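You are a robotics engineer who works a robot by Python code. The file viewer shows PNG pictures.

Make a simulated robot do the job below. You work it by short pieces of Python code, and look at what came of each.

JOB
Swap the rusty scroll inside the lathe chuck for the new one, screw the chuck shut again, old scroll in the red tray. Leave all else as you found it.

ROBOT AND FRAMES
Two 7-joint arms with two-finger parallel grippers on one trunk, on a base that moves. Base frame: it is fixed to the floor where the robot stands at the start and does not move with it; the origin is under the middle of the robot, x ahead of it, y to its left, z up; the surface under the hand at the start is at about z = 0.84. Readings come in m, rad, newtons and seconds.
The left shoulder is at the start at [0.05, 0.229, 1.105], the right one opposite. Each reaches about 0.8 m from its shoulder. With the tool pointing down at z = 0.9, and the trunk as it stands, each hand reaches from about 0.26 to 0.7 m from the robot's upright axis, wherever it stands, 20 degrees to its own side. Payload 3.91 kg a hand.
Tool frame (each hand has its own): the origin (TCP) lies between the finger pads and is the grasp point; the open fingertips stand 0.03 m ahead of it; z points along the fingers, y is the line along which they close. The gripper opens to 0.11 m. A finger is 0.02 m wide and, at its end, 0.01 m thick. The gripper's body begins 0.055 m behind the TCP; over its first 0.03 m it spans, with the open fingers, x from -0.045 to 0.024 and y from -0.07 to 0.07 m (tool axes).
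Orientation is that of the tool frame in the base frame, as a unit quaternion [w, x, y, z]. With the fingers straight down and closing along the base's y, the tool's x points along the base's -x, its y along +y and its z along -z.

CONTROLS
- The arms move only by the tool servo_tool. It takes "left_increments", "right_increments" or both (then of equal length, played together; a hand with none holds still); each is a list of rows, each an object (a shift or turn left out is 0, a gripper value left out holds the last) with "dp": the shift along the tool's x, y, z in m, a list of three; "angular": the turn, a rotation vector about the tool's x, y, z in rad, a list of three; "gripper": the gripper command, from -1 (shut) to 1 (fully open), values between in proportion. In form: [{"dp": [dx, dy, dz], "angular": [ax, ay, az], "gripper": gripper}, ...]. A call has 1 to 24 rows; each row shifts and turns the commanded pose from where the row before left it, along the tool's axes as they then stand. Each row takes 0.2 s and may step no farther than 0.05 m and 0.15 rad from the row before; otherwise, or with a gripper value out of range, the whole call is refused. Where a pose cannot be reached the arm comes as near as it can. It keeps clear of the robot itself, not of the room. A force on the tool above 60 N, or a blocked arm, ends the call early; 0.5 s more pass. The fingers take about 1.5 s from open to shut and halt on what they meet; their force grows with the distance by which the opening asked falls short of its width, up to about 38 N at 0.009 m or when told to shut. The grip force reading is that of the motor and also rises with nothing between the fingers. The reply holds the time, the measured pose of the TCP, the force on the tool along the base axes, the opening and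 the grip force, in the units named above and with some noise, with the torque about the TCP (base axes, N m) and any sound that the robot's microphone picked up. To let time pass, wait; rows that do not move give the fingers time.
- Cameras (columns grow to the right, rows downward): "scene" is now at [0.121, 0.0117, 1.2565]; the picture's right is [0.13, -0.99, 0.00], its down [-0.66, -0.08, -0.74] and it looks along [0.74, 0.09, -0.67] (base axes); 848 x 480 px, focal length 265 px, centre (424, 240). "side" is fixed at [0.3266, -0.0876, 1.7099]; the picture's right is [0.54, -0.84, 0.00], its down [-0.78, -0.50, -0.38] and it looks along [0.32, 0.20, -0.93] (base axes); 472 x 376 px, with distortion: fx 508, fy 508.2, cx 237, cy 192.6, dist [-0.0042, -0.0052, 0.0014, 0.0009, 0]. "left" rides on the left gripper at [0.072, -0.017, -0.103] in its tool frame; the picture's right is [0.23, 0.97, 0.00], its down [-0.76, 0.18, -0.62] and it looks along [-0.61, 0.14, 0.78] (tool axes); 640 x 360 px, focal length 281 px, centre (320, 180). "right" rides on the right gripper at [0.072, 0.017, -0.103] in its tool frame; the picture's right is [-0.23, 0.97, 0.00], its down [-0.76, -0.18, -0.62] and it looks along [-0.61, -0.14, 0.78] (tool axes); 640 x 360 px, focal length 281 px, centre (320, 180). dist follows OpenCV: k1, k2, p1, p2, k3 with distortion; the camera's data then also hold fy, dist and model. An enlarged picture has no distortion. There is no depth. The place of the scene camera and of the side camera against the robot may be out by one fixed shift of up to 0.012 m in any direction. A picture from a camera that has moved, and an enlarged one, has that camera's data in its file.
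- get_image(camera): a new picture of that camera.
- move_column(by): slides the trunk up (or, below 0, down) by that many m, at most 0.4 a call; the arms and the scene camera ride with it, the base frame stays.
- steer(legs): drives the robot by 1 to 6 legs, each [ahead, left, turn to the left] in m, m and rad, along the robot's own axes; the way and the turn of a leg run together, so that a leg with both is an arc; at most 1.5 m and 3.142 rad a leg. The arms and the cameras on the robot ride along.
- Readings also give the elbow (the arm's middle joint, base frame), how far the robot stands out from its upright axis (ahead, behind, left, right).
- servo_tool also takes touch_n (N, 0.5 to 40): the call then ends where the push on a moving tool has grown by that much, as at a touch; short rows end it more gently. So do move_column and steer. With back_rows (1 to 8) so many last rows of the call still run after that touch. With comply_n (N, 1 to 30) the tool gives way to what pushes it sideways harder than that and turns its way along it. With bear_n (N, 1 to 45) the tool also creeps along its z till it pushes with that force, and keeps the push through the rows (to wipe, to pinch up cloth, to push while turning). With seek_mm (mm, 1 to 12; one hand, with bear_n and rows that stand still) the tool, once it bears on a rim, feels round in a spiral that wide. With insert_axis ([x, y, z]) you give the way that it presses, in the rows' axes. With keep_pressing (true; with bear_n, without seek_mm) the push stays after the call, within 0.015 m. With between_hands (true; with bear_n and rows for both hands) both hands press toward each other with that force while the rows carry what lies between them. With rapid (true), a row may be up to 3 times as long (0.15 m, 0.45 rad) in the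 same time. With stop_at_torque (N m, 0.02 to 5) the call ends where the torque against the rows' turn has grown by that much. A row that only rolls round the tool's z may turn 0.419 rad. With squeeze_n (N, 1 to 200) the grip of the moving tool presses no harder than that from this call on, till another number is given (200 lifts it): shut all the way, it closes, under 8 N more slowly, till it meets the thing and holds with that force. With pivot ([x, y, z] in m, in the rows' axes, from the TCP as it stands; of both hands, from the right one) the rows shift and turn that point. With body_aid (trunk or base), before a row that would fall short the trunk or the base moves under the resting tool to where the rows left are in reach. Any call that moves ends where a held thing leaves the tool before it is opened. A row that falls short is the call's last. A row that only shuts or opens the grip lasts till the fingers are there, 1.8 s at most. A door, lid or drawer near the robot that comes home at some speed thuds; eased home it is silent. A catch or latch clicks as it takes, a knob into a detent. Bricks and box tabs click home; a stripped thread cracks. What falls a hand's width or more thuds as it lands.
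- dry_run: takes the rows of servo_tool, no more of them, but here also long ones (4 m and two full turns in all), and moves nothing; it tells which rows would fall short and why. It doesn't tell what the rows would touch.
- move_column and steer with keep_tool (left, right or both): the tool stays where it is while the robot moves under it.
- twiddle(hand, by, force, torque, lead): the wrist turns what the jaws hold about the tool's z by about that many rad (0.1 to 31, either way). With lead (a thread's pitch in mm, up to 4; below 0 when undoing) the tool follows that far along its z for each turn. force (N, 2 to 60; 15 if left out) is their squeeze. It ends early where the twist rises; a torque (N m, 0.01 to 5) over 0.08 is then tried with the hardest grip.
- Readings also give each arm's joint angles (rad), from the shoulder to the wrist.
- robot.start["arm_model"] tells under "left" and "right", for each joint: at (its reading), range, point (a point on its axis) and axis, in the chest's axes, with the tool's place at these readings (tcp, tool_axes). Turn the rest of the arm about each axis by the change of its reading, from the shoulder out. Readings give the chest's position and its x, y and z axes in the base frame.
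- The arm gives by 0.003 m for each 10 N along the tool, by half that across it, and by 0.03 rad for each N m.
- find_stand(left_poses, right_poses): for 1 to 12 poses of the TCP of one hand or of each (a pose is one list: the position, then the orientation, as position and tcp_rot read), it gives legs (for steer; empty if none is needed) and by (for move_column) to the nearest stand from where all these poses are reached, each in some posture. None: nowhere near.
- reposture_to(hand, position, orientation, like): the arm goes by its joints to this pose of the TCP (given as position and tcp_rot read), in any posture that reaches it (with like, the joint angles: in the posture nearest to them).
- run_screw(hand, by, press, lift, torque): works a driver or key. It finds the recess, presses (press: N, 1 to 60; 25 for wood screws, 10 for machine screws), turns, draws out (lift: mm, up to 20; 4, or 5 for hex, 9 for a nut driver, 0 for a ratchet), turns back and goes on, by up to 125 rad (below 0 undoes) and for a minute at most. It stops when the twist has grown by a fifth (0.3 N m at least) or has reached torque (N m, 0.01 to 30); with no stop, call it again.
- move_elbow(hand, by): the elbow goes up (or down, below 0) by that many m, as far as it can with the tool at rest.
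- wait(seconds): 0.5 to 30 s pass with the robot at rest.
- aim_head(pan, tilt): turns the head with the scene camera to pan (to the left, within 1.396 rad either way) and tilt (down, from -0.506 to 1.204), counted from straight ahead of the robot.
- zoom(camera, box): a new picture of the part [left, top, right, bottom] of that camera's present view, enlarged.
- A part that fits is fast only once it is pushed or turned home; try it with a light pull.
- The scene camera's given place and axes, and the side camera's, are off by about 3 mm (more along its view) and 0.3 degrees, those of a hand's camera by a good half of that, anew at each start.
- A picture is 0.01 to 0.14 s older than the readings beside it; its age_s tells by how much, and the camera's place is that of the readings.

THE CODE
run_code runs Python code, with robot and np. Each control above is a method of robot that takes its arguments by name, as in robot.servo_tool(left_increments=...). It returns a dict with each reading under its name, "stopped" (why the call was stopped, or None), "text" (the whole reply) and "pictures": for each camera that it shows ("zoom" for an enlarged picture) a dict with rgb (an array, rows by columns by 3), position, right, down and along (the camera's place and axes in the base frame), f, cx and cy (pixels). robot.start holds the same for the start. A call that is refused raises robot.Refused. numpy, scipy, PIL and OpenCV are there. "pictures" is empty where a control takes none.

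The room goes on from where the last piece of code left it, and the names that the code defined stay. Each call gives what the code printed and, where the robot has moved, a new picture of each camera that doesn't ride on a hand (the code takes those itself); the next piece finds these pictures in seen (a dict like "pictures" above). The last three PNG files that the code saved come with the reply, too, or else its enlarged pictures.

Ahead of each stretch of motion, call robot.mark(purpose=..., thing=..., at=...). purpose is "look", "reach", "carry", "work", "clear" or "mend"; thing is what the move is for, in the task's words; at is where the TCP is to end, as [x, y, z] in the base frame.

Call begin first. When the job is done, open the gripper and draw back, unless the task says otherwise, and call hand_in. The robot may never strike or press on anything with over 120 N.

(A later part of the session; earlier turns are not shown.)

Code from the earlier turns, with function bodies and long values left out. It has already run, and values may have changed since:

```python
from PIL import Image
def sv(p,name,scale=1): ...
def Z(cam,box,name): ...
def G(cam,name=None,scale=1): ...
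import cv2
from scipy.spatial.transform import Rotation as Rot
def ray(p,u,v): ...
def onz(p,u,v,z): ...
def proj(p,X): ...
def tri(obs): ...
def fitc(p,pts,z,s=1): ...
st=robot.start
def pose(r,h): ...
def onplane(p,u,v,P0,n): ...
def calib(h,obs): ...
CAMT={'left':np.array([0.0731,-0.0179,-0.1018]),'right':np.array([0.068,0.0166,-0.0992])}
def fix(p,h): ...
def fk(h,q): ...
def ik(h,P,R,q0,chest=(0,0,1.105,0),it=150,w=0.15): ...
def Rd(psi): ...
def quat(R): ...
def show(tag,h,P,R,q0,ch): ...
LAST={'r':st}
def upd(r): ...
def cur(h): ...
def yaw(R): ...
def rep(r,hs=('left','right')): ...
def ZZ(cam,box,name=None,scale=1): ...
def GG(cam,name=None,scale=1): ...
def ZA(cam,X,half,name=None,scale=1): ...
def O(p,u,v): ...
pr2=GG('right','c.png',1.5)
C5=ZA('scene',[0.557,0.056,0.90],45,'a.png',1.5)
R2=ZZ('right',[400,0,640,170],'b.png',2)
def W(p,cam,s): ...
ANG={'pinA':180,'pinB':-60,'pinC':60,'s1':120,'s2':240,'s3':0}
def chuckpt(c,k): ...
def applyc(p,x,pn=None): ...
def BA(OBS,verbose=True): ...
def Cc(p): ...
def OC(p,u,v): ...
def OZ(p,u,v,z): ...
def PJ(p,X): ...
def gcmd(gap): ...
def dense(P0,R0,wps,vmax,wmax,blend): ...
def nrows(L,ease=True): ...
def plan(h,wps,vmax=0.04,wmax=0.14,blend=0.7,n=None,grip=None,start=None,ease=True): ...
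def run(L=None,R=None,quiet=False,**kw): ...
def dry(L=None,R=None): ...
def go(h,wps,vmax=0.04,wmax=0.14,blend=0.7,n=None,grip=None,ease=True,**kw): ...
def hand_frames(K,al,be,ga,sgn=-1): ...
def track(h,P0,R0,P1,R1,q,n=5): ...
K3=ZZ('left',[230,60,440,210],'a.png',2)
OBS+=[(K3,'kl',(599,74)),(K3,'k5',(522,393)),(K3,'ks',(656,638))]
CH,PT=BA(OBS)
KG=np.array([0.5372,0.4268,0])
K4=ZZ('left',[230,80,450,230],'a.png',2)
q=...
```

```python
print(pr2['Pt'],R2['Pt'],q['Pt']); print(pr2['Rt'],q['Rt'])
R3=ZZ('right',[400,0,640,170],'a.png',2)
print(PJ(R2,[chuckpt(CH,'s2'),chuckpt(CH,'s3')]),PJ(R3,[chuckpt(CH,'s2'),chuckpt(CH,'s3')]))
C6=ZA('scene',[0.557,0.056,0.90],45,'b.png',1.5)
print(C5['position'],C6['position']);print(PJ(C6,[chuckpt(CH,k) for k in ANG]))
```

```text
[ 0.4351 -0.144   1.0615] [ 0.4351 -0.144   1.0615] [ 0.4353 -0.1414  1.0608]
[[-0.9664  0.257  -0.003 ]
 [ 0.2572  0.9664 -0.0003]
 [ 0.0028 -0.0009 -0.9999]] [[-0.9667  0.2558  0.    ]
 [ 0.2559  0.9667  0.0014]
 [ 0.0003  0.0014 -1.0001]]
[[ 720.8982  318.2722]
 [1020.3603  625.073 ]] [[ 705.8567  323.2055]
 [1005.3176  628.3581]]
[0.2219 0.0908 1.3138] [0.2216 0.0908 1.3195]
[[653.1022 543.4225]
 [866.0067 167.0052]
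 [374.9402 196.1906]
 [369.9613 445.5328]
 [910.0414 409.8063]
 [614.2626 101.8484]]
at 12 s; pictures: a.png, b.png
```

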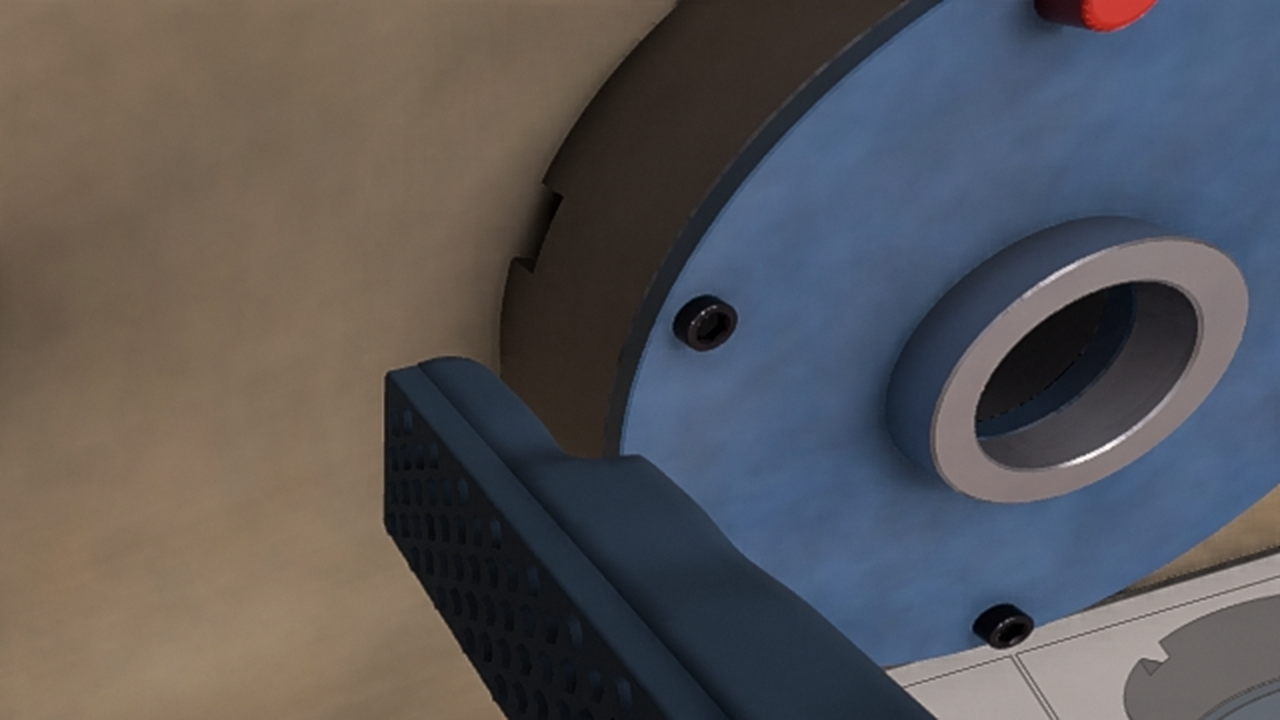

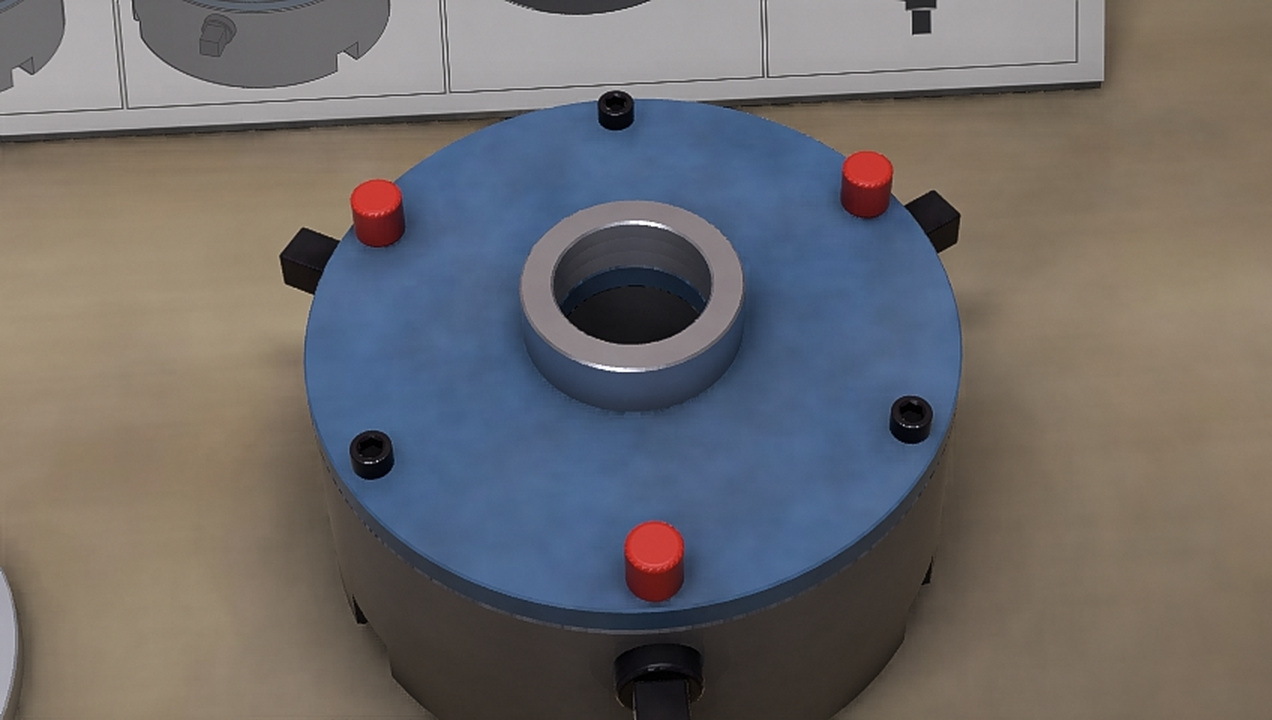

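```python
CAMAX0={'left':np.array([[0.227,0.974,0],[-0.7612,0.1773,-0.6239],[-0.6076,0.1416,0.7815]]).T,'right':np.array([[-0.227,0.974,0],[-0.7612,-0.1773,-0.6239],[-0.6076,-0.1416,0.7815]]).T}
for h in CAMAX0: CAMAX0[h]=Rot.from_matrix(CAMAX0[h]).as_matrix()
def setpose(p,h,P,R):
    p['Pt'],p['Rt']=np.array(P),R; p['position']=p['Pt']+R@CAMT[h]; A=R@CAMAX0[h]; p['right'],p['down'],p['along']=A.T; p['fixed']=True; return p
def fix(p,h):
    if p.get('fixed'): return p
    return setpose(dict(p),h,*cur(h))
def Rz_tilt(psi,z):
    R=Rd(psi); z=np.array(z)/np.linalg.norm(z); return Rot.from_rotvec(np.cross(R[:,2],z)).as_matrix()@R
seenp=set()
for p,k,uv in OBS:
    if id(p) in seenp or p['cam'] not in('left','right'): continue
    seenp.add(id(p)); h=p['cam']
    if p is K3: setpose(p,h,[0.537,0.4265,0.9161],Rz_tilt(143.4,[0.0013,-0.0025,-1]))
    elif p is R2: setpose(p,h,[0.4333,-0.1431,1.061],Rot.from_quat([0.129,0.992,0,0]).as_matrix())
    else: setpose(p,h,*pose(st,h))
setpose(K4,'left',*cur('left')); setpose(R3,'right',*cur('right'))
OBS+=[(K4,'kl',(599,130)),(K4,'k5',(503,493)),(R3,'s2',(711,325)),(R3,'s3',(1010,630))]
CH,PT=BA(OBS)
print(PJ(K4,[PT['kl'],PT['k5']]),PJ(K3,[PT['kl'],PT['k5']]),PJ(R3,[chuckpt(CH,'s2'),chuckpt(CH,'s3')]))
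```

```text
chuck [ 0.5573  0.0541 -0.0574  0.072   0.9183  0.925 ] deg -3.291264393039507
scene [1.3 2.8 4.6] [0.21 0.08 0.26]
side [1.1 1.5 5.3] [-0.04 -0.   -0.09]
left [-0.1 -0.5 -0.5] [-0.04  0.23 -0.  ]
right [-0.3  0.3 -0.2] [ 0.05  0.13 -0.  ]
{'k5': array([0.5154, 0.4437, 0.8437]), 'kl': array([0.5531, 0.4157, 0.8408]), 'ks': array([0.4597, 0.444 , 0.8413])}
big res [('right', 'tool', np.float64(0.88)), ('right', 'tool', np.float64(0.59)), ('right', 'tool', np.float64(0.83)), ('left', 'tool', np.float64(1.1)), ('left', 'tool', np.float64(1.31)), ('scene', 'world', np.float64(1.54)), ('scene', 'world', np.float64(1.21)), ('scene', 'world', np.float64(0.55)), ('scene', 'world', np.float64(1.76)), ('left', 'tool', np.float64(0.87)), ('left', 'tool', np.float64(0.55)), ('left', 'tool', np.float64(0.72))]
[[604.549  127.5139]
 [506.7881 492.5836]] [[596.1526  63.7143]
 [520.0179 384.318 ]] [[ 713.662   326.2358]
 [1011.3864  629.6983]]
at 12 s; pictures: none, as the robot has not moved
```

```python
r=run(L=[{'gripper':-1}],squeeze_n=20)
KEYPOSE=cur('left')
a=ZZ('left',[230,80,450,230],'a.png',2)
b=ZA('scene',[0.51,0.44,0.842],40,'b.png',1.5)
```

```text
t 13.4 stopped None
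  left [0.5396 0.426  0.8697] yaw 143.4 z [ 0.0019  0.0057 -1.    ] F [-0.3, -0.1, -0.4] M [0.01, -0.04, 0.01] gap 0.0048 gf 20.2 q [ 1.23  1.52 -1.58  2.   -1.75  1.26  0.13]
  >> ['left_mean force: [0.01, -0.1, 0.1]', 'right_mean force: [-0.14, 0.07, 0.12]', "left joints allow a turn about the tool's z of: [3.142, -2.793]"]
at 13 s; pictures: scene, side, a.png, b.png
```

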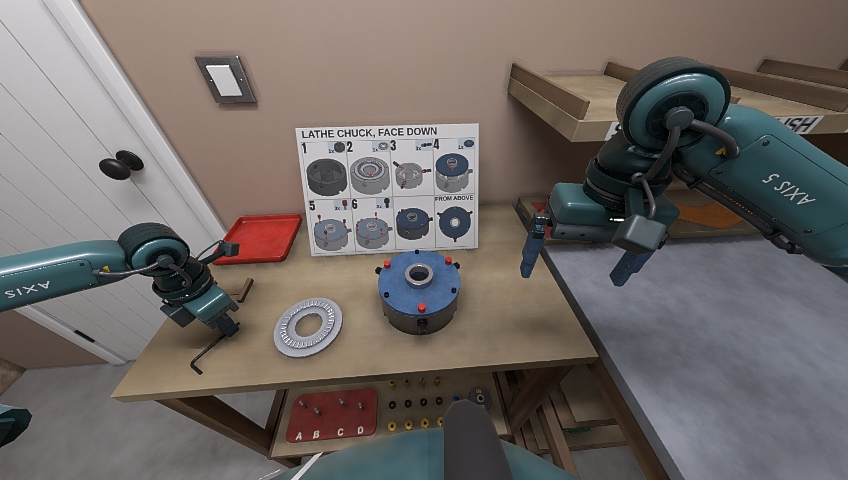

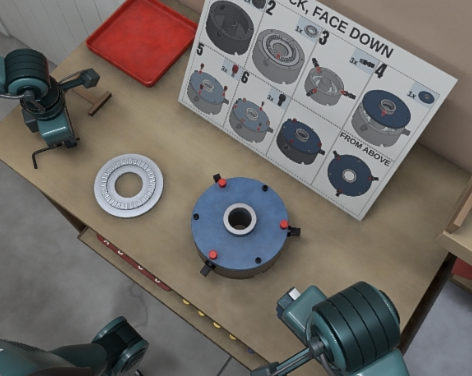

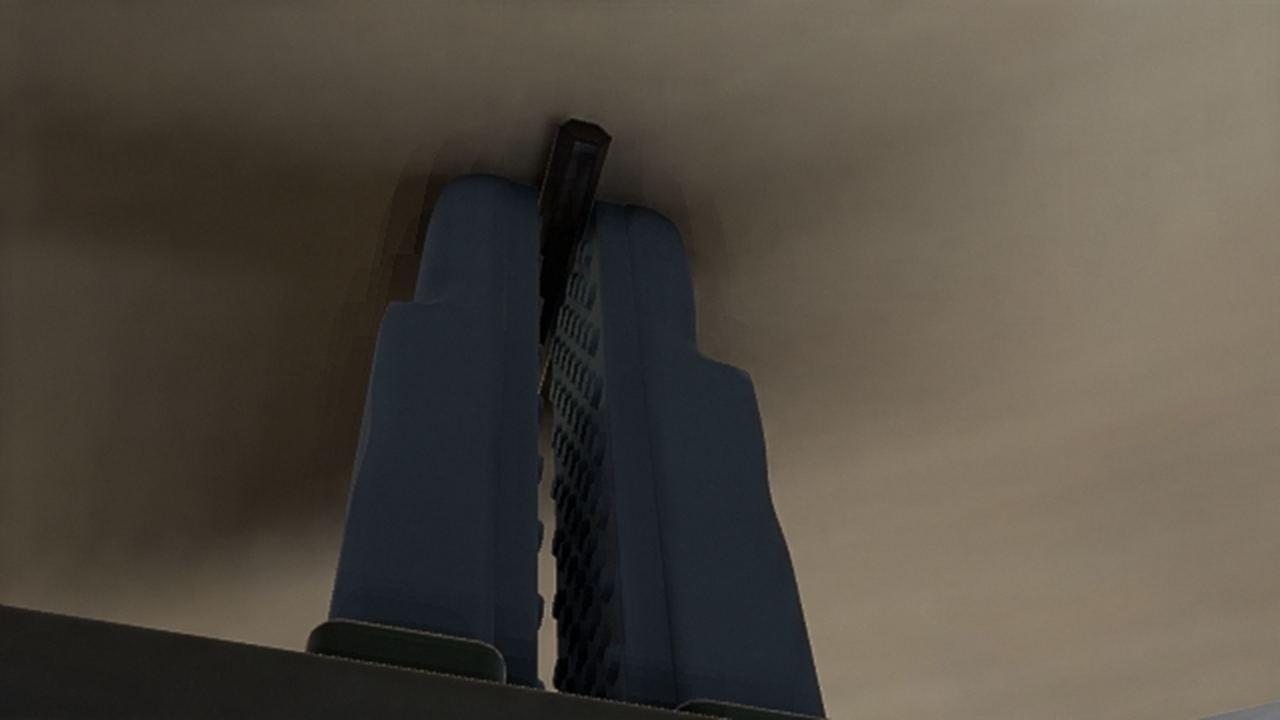

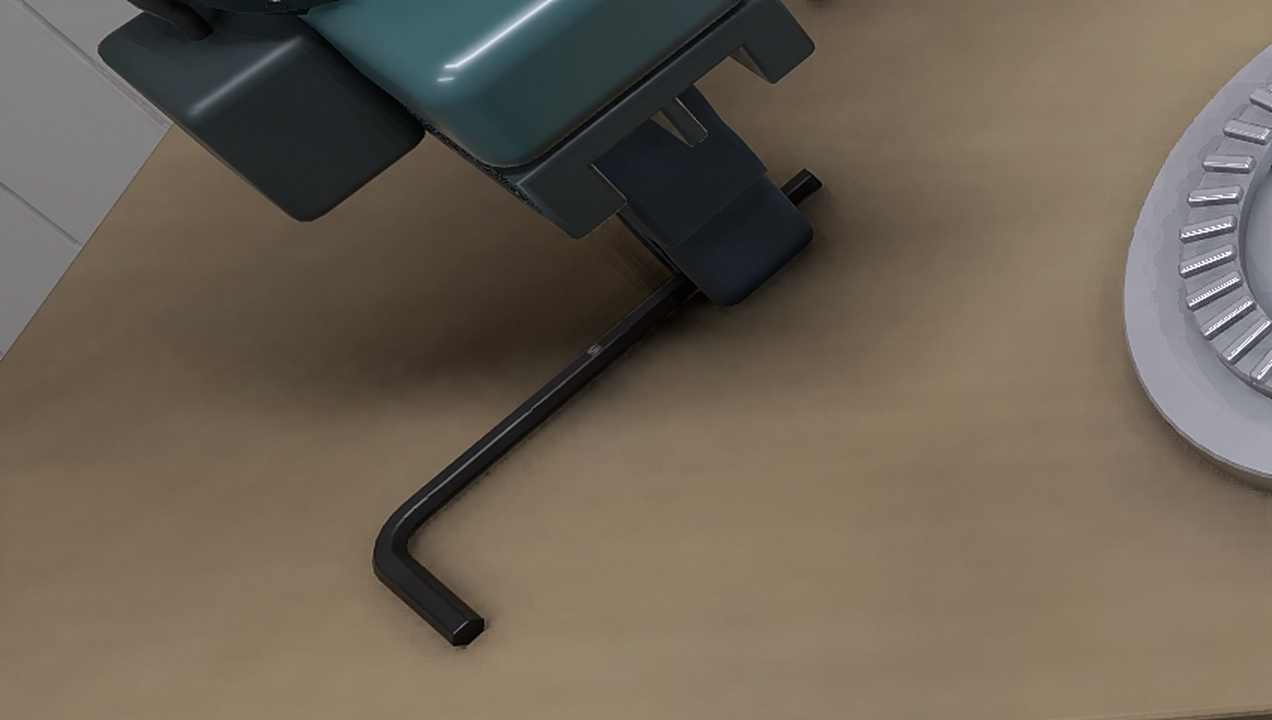

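```python
PL,RL,PR,RR=hand_frames([0.51,0.18,1.04],55,38,-10)
t=RL[:,0]
P0,R0=cur('left')
wl=[(P0+[0,0,0.05],R0),(PL,RL)]
wr=[(PR-0.075*t,RR)]
rl=plan('left',wl,vmax=0.035); n=len(rl)
rr=plan('right',wr,n=n,grip=0.028)
print(n,PL,PR-0.075*t); tt=dry(rl,rr)
if 'every row' in tt:
    robot.mark(purpose='carry',thing='hex key (hand over to the right hand)',at=[float(x) for x in PL])
    r=run(rl,rr)
    a=GG('right','a.png',1.5); b=ZA('scene',PL+RL@[-0.04,0,0.027],70,'b.png',1.5)
```

```text
16 [0.5156 0.1963 1.0612] [0.4499 0.0941 1.1219]
dry: every row is in reach
t 17.0 stopped None
  left [0.5141 0.1959 1.0627] yaw -125.3 z [-0.2086 -0.6035 -0.7696] F [-0.6, -0.1, 0.1] M [0.0, -0.02, -0.02] gap 0.0048 gf 20.0 q [ 1.45  1.23 -1.3   2.06 -1.03  1.25  2.07]
  right [0.45   0.0941 1.121 ] yaw -28.9 z [ 0.454   0.6431 -0.6167] F [-0.7, -0.6, -0.2] M [0.0, -0.02, -0.02] gap 0.0282 gf 0.1 q [ 1.36  0.42 -1.12  2.26 -1.98  1.21 -1.16]
  >> ["left joints allow a turn about the tool's z of: [5.236, -0.873]", "right joints allow a turn about the tool's z of: [4.712, -3.316]"]
at 17 s; pictures: scene, side, a.png, b.png
```

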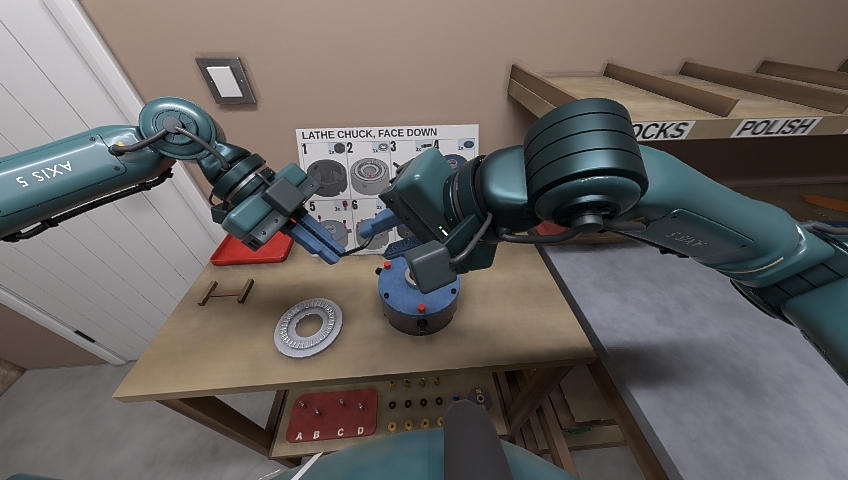

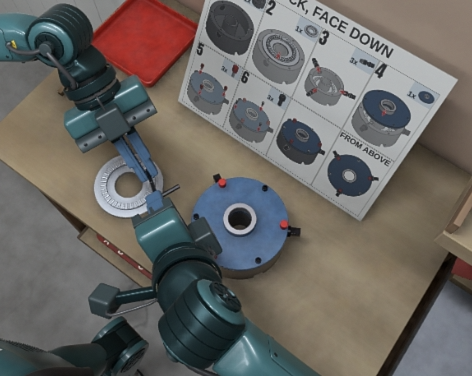

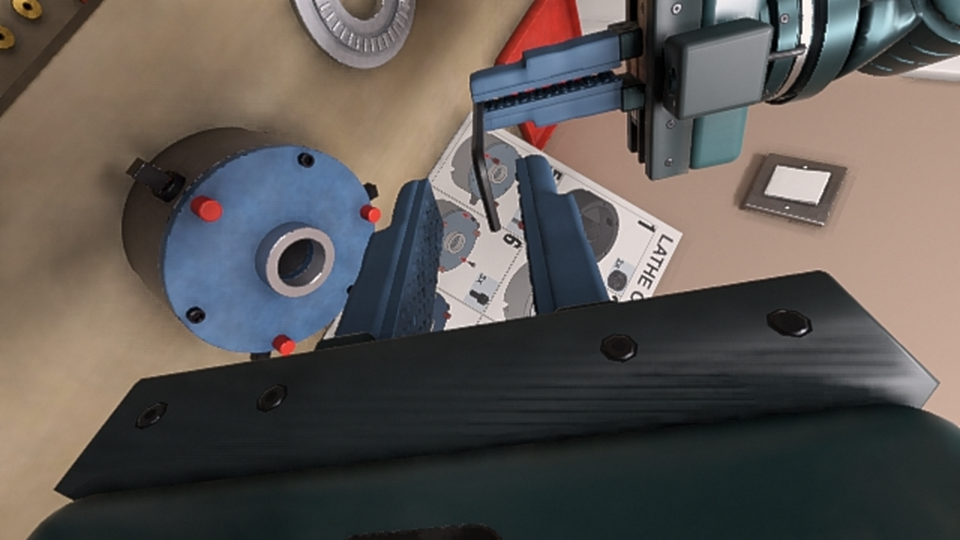

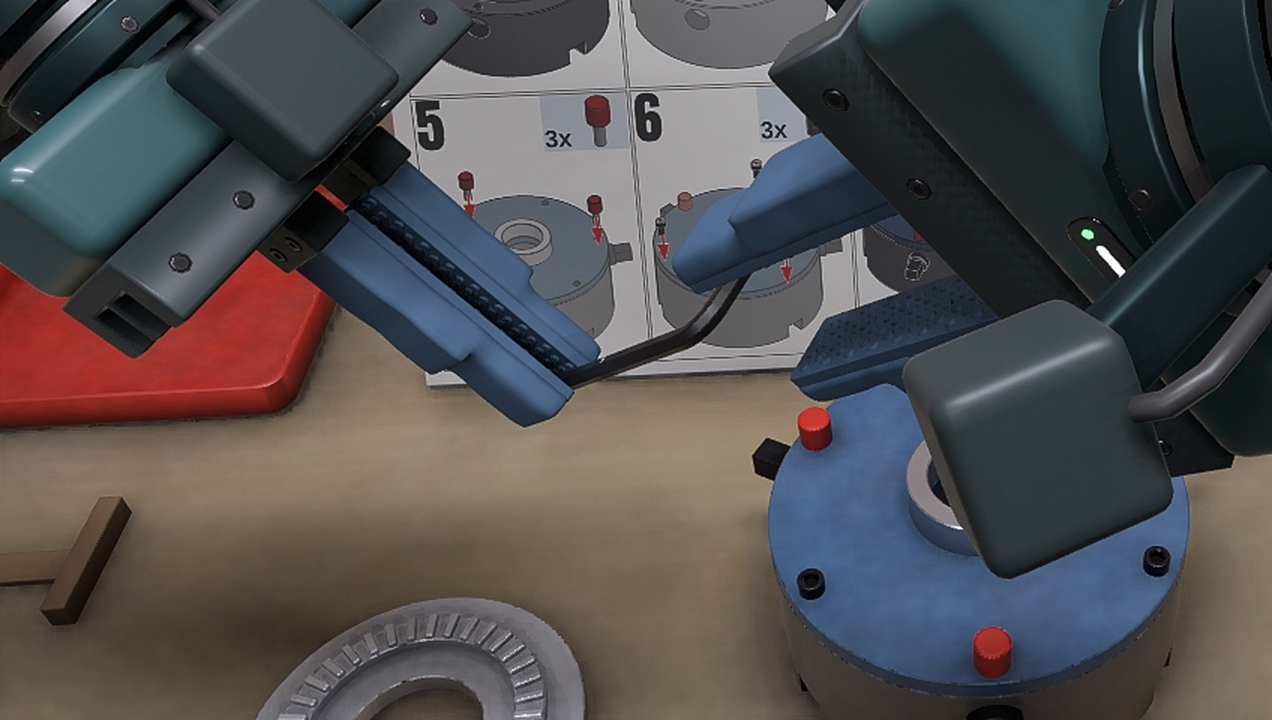

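```python
PLm,RLm=cur('left')
def keymodel(P,R,tip=0.0165,roll=0,zz=0.0275):
    pts=[[tip,0,zz],[tip-0.0922+0.008,0,zz],[tip-0.0922,0.008*np.cos(roll),zz-0.008*np.sin(roll)],[tip-0.0922,0.0326*np.cos(roll),zz-0.0326*np.sin(roll)]]
    return P+np.array(pts)@R.T
def over(p,X,name,col=(0,255,0),lines=True):
    im=np.array(Image.fromarray(np.asarray(p['rgb']).astype(np.uint8)).resize((int(p['rgb'].shape[1]*p['s']),int(p['rgb'].shape[0]*p['s'])),Image.LANCZOS))
    sets=X if isinstance(X,list) else [X]
    for Xs in sets:
        U=PJ(p,Xs)
        if lines and len(U)>1: cv2.polylines(im,[np.round((U-0.5)*16).astype(np.int32)],False,col,1,cv2.LINE_AA,4)
        if not lines or len(U)<8:
            for u in U: cv2.circle(im,tuple(np.round((u-0.5)*16).astype(int)),32,col,-1,cv2.LINE_AA,4)
    Image.fromarray(im).save(name)
KM=keymodel(PLm,RLm); mid=KM[1]
H1=ZA('right',mid,55,None,2); H2=ZA('side',mid,36,None,2.5); H3=ZZ('left',[230,80,450,230],None,2)
over(H1,KM,'a.png');over(H2,KM,'b.png');over(H3,KM,'c.png')
```

```text
at 17 s; pictures: a.png, b.png, c.png
```

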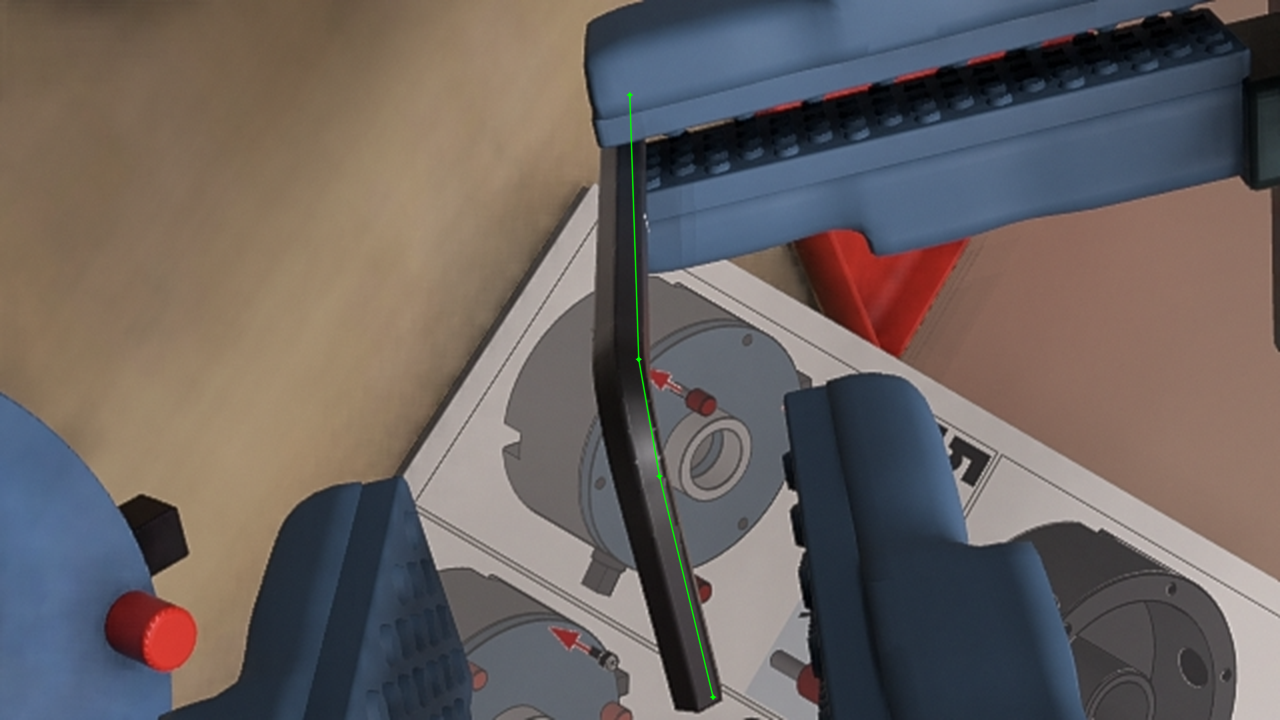

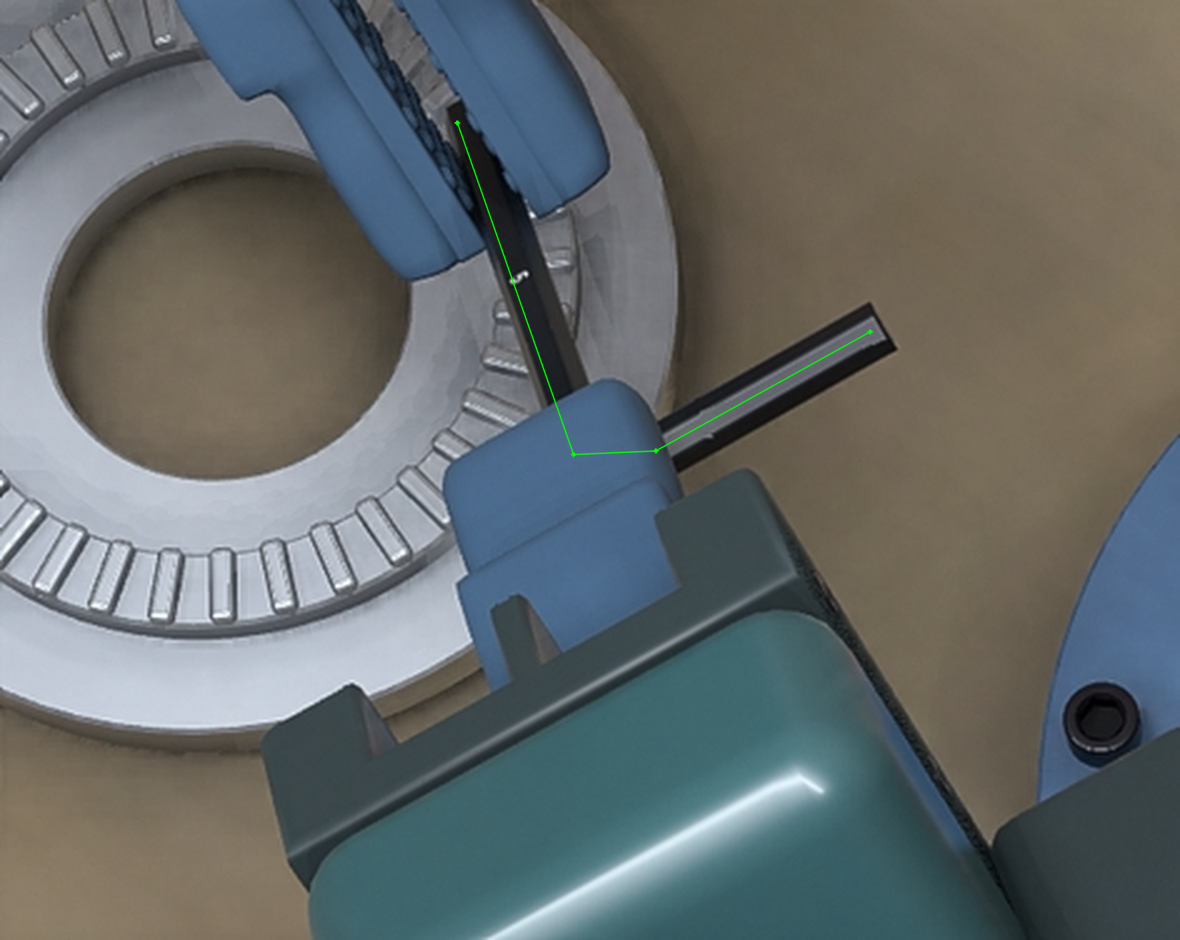

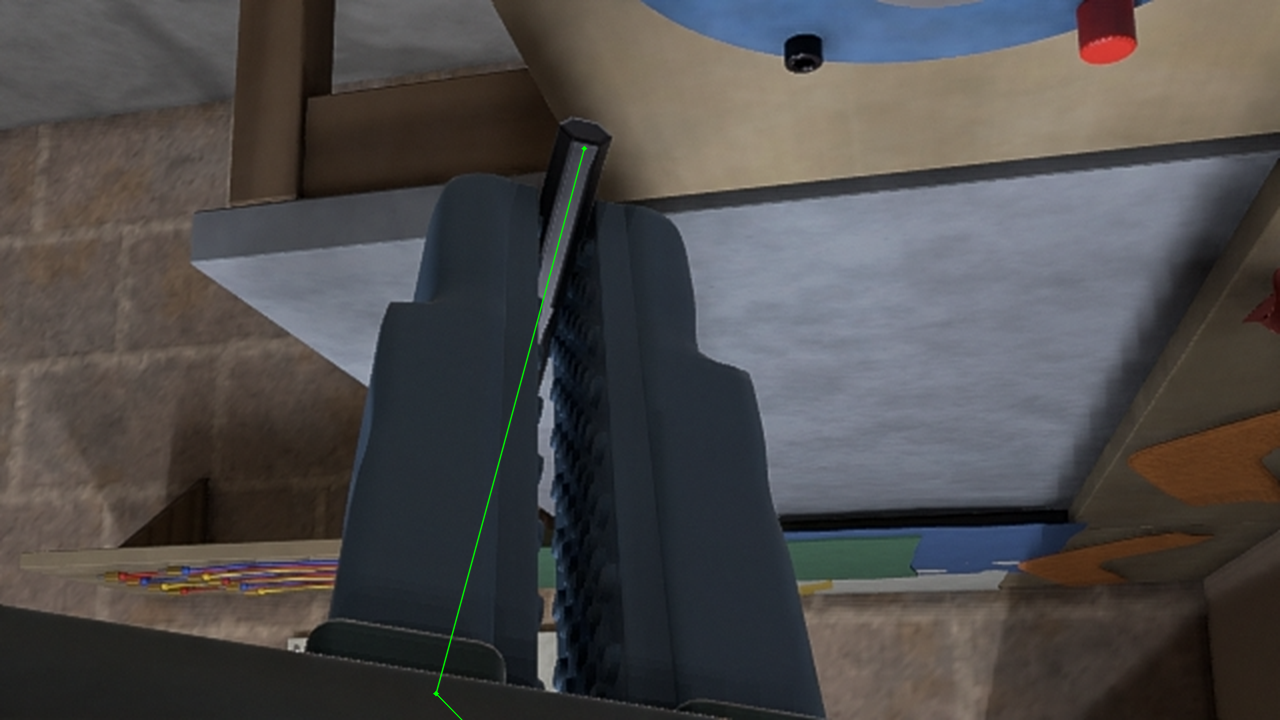

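```python
tip=0.018; zz=0.0285
t=RLm[:,0]; yR=-RLm[:,2]; RRt=np.c_[np.cross(yR,t),yR,t]
corner=PLm+RLm@np.array([tip-0.0922,0.0004,zz])
PRt=corner+0.015*t-0.001*RRt[:,0]
robot.mark(purpose='reach',thing='hex key (bend end)',at=[float(x) for x in PRt])
r=go('right',[(PRt,RRt)],vmax=0.016,grip=(0.016,0.3))
H4=ZZ('right',[230,50,450,220],None,2)
P,R=cur('right'); KM=keymodel(*cur('left'),tip=tip,zz=zz)
print((KM-P)@R)
axis=P+np.array([[0,0,z] for z in(-0.015,0,0.03,0.05,0.077)])@R.T
over(H4,axis,'a.png'); H5=ZA('side',P+R[:,2]*0.03,36,'b.png',2.5); H6=ZA('scene',P+R[:,2]*0.03,50,'c.png',1.5)
```

```text
t 18.6 stopped None
  right [0.482  0.141  1.0764] yaw -28.9 z [ 0.4524  0.6437 -0.6173] F [0.3, -0.4, 0.6] M [0.02, 0.01, 0.02] gap 0.0163 gf 0.0 q [ 1.3   0.27 -1.24  2.11 -2.15  1.14 -1.17]
  >> ["right joints allow a turn about the tool's z of: [3.84, -3.316]"]
[[ 0.0002  0.0001  0.0766]
 [ 0.0004  0.0007 -0.0076]
 [-0.0076  0.0008 -0.0156]
 [-0.0322  0.0008 -0.0156]]
at 19 s; pictures: scene, side, a.png, b.png, c.png
```

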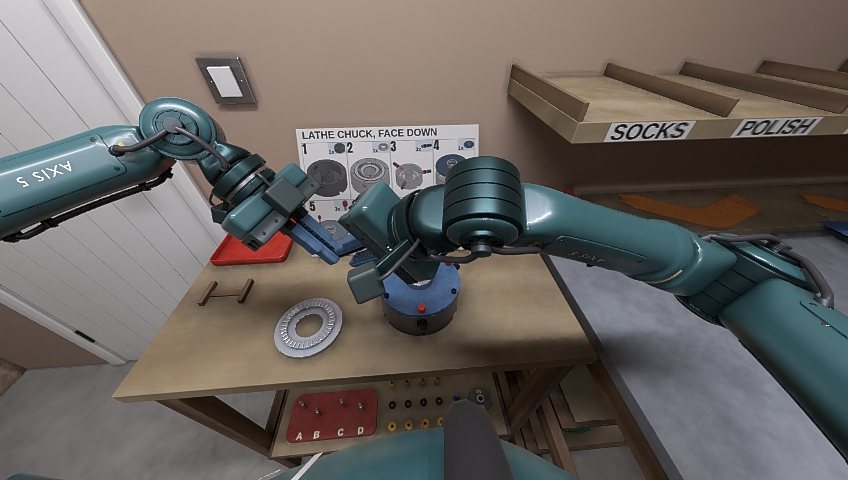

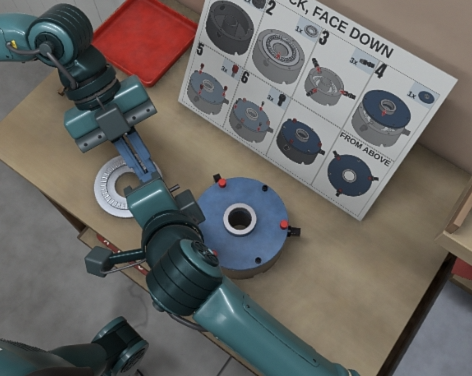

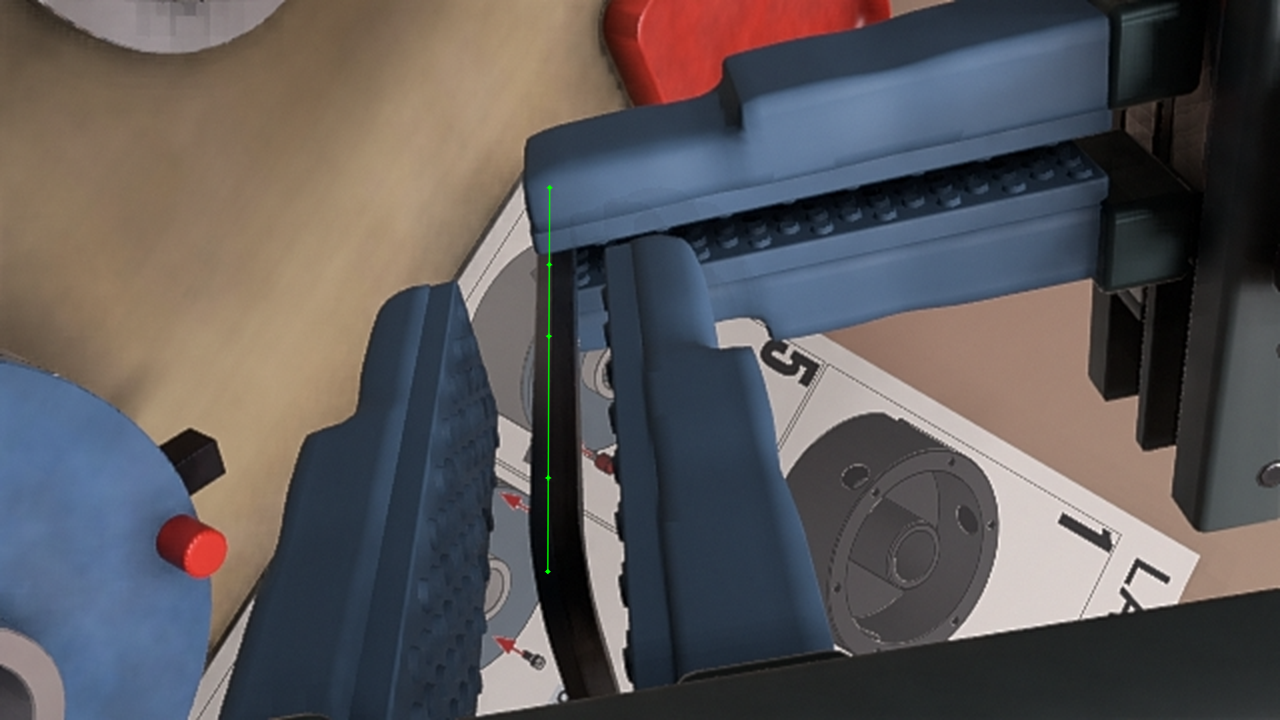

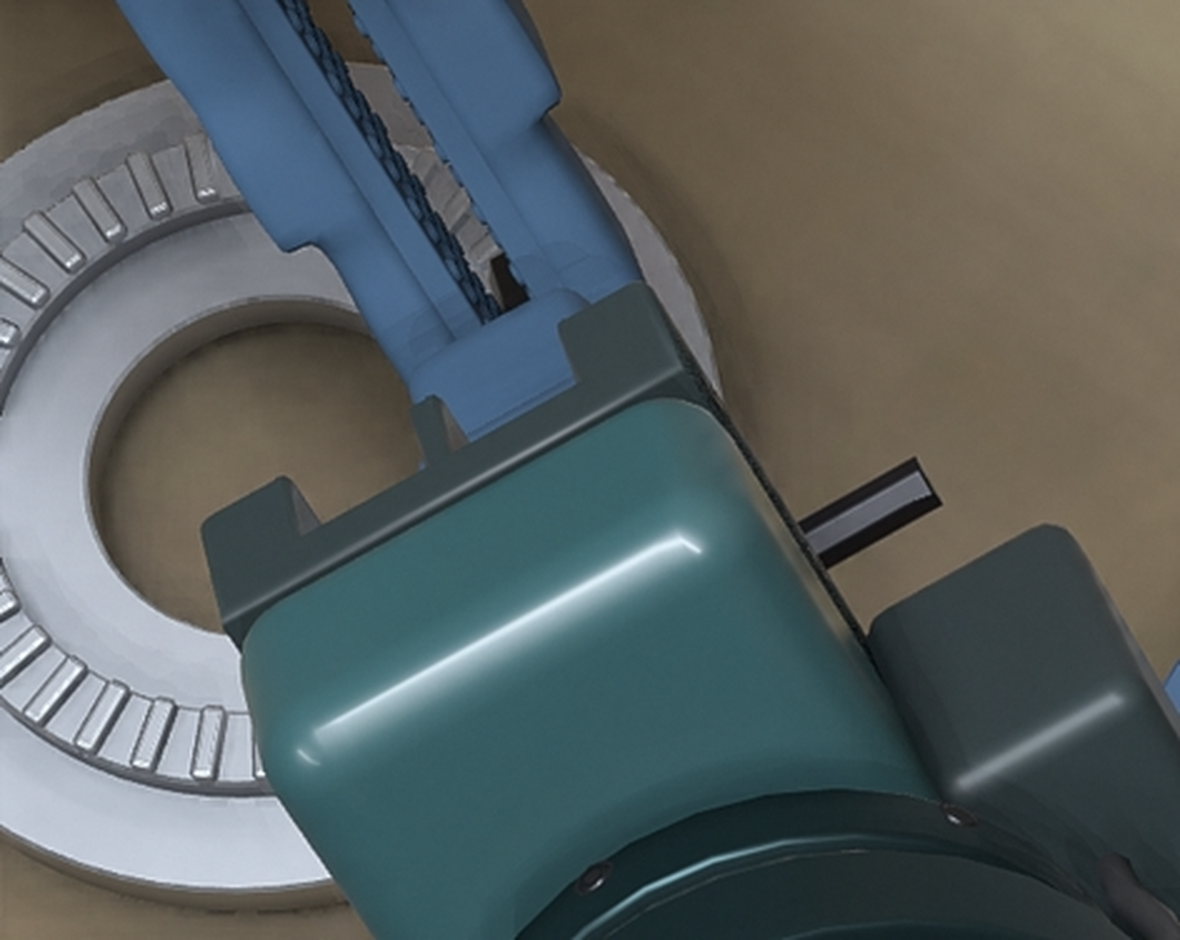

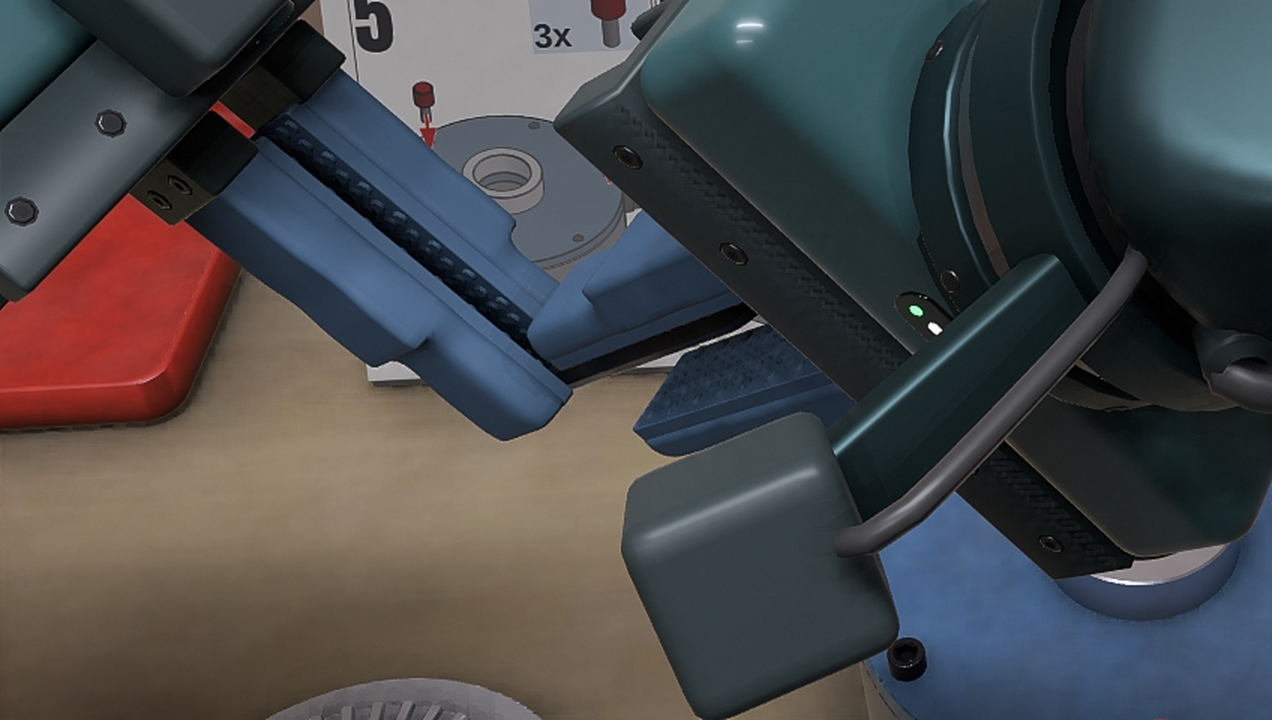

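```python
r=run(R=[{'gripper':-1}],squeeze_n=200); rep(r,['left'])
HO=(cur('left'),cur('right'))
if r['right_grasp_force']>30 and r['right_finger_gap']>0.001:
    P0,R0=cur('left')
    robot.mark(purpose='clear',thing='hex key (left hand lets go)',at=[0.53,0.33,1.06])
    r=run(L=[{'gripper':gcmd(0.025)}]); rep(r,['right'])
a=ZZ('right',[230,50,450,220],'a.png',2)
```

```text
t 19.4 stopped None
  right [0.4815 0.1417 1.0774] yaw -28.8 z [ 0.4529  0.6396 -0.6211] F [0.5, 0.7, -0.1] M [0.06, -0.01, 0.03] gap 0.0044 gf 38.4 q [ 1.3   0.27 -1.24  2.1  -2.15  1.14 -1.17]
  >> ['left_mean force: [0.18, 0.04, -0.57]', 'right_mean force: [0.21, 0.27, 0.56]', "right joints allow a turn about the tool's z of: [3.84, -3.316]"]
t 19.4 stopped None
  left [0.5149 0.1964 1.0617] yaw -125.3 z [-0.2088 -0.603  -0.77  ] F [-0.2, -0.2, -0.5] M [0.0, -0.01, 0.04] gap 0.0048 gf 19.8 q [ 1.45  1.23 -1.3   2.06 -1.03  1.25  2.07]
t 20.4 stopped None
  left [0.514  0.196  1.0641] yaw -125.3 z [-0.2088 -0.603  -0.77  ] F [0.3, -0.1, 0.5] M [0.01, 0.0, 0.01] gap 0.0247 gf 0.0 q [ 1.45  1.23 -1.3   2.06 -1.02  1.25  2.07]
  >> ['left_mean force: [0.1, -0.27, -0.83]', 'right_mean force: [0.25, 0.33, 0.49]', "left joints allow a turn about the tool's z of: [5.236, -0.873]"]
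t 20.4 stopped None
  right [0.4815 0.1413 1.0769] yaw -28.8 z [ 0.4514  0.6368 -0.6251] F [0.4, -0.4, 0.4] M [0.01, 0.03, -0.03] gap 0.0044 gf 38.4 q [ 1.3   0.27 -1.24  2.1  -2.15  1.14 -1.17]
at 20 s; pictures: scene, side, a.png
```

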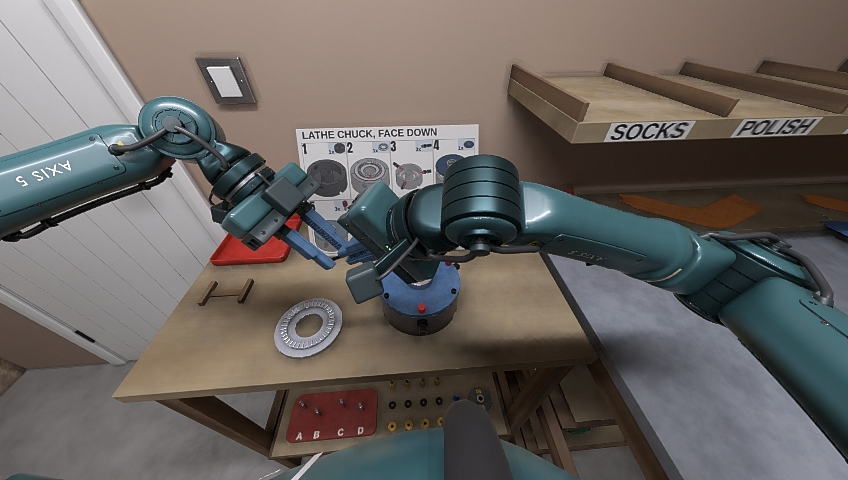

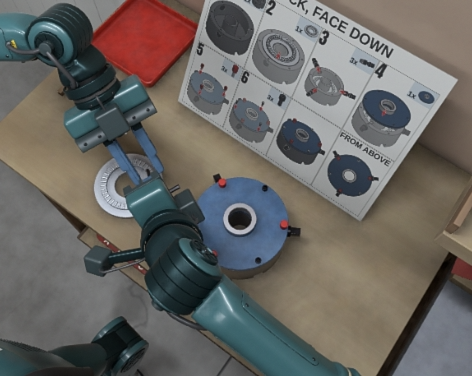

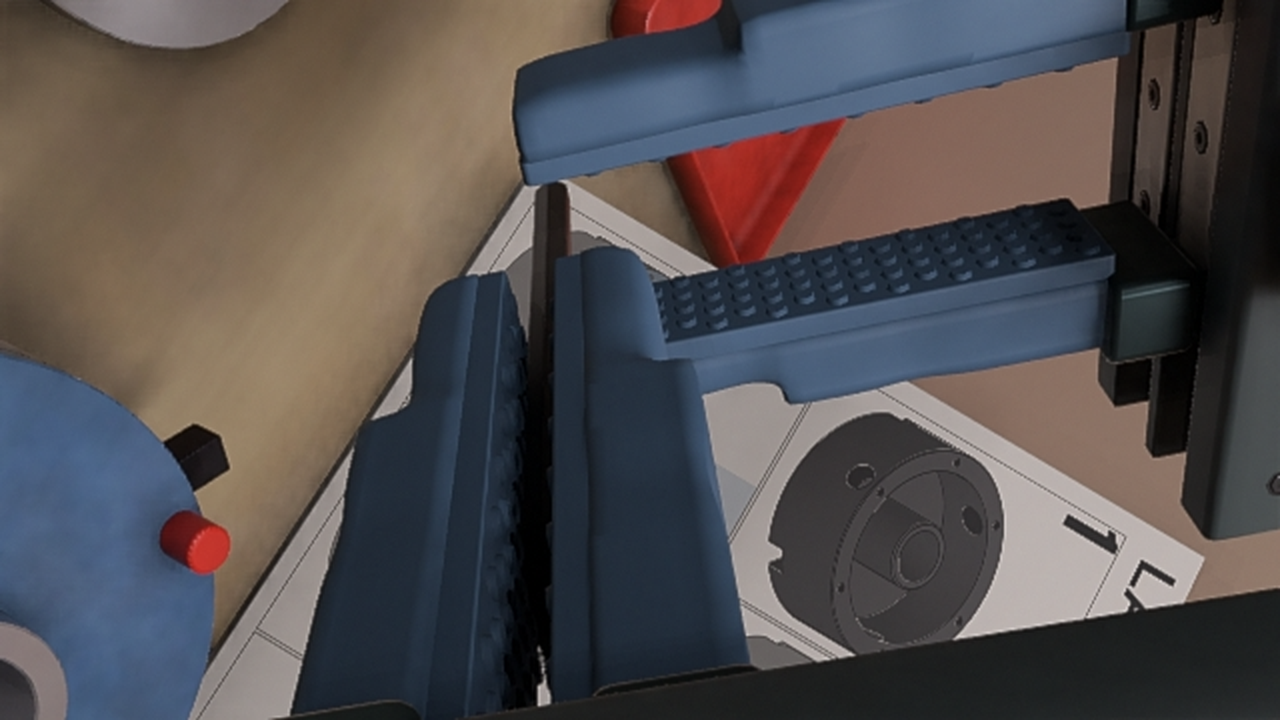

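```python
P0,R0=cur('left'); S={k:chuckpt(CH,k) for k in ANG}
KL=0.0767
rl=plan('left',[(P0-0.05*R0[:,2],R0),([0.53,0.36,1.06],Rd(180))],vmax=0.035,grip=(0.08,0.3))
P1,R1_=cur('right')
tgt=S['s1']+[0,0,KL+0.013]
rr=[{}]*2+plan('right',[(tgt,Rd(-75))],n=len(rl)-1)
rl=rl+[{}]
print(len(rl),len(rr)); tt=dry(rl,rr)
if 'every row' in tt:
    robot.mark(purpose='carry',thing='hex key to the first cover screw',at=[float(x) for x in tgt])
    r=run(rl,rr)
    P,R=cur('right'); tipw=P+R[:,2]*KL
    A1=ZA('right',tipw,35,None,2); A2=ZA('scene',tipw+[0,0,0.02],40,None,1.5); A3=ZA('side',tipw,32,None,2.5)
    X=[P+np.array([[0,0,0.03],[0,0,KL]])@R.T,S['s1'][None]]
    over(A1,X,'a.png');over(A2,X,'b.png');over(A3,X,'c.png')
```

```text
13 13
dry: every row is in reach
t 23.5 stopped None
  left [0.5292 0.3617 1.0585] yaw -179.7 z [-0.006  0.008 -1.   ] F [0.3, 0.3, 0.0] M [0.0, 0.02, 0.01] gap 0.0799 gf 0.0 q [ 1.55  1.4  -1.27  2.12 -1.43  1.82  1.  ]
  right [0.5248 0.1198 1.0093] yaw -74.9 z [-0.0032  0.0024 -1.    ] F [-0.2, 1.1, -0.1] M [-0.01, 0.01, -0.01] gap 0.0044 gf 37.7 q [ 1.47 -0.12 -1.37  1.36 -1.7   1.76 -0.64]
  >> ["left joints allow a turn about the tool's z of: [4.014, -1.92]", "right joints allow a turn about the tool's z of: [3.665, -2.269]"]
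at 23 s; pictures: scene, side, a.png, b.png, c.png
```

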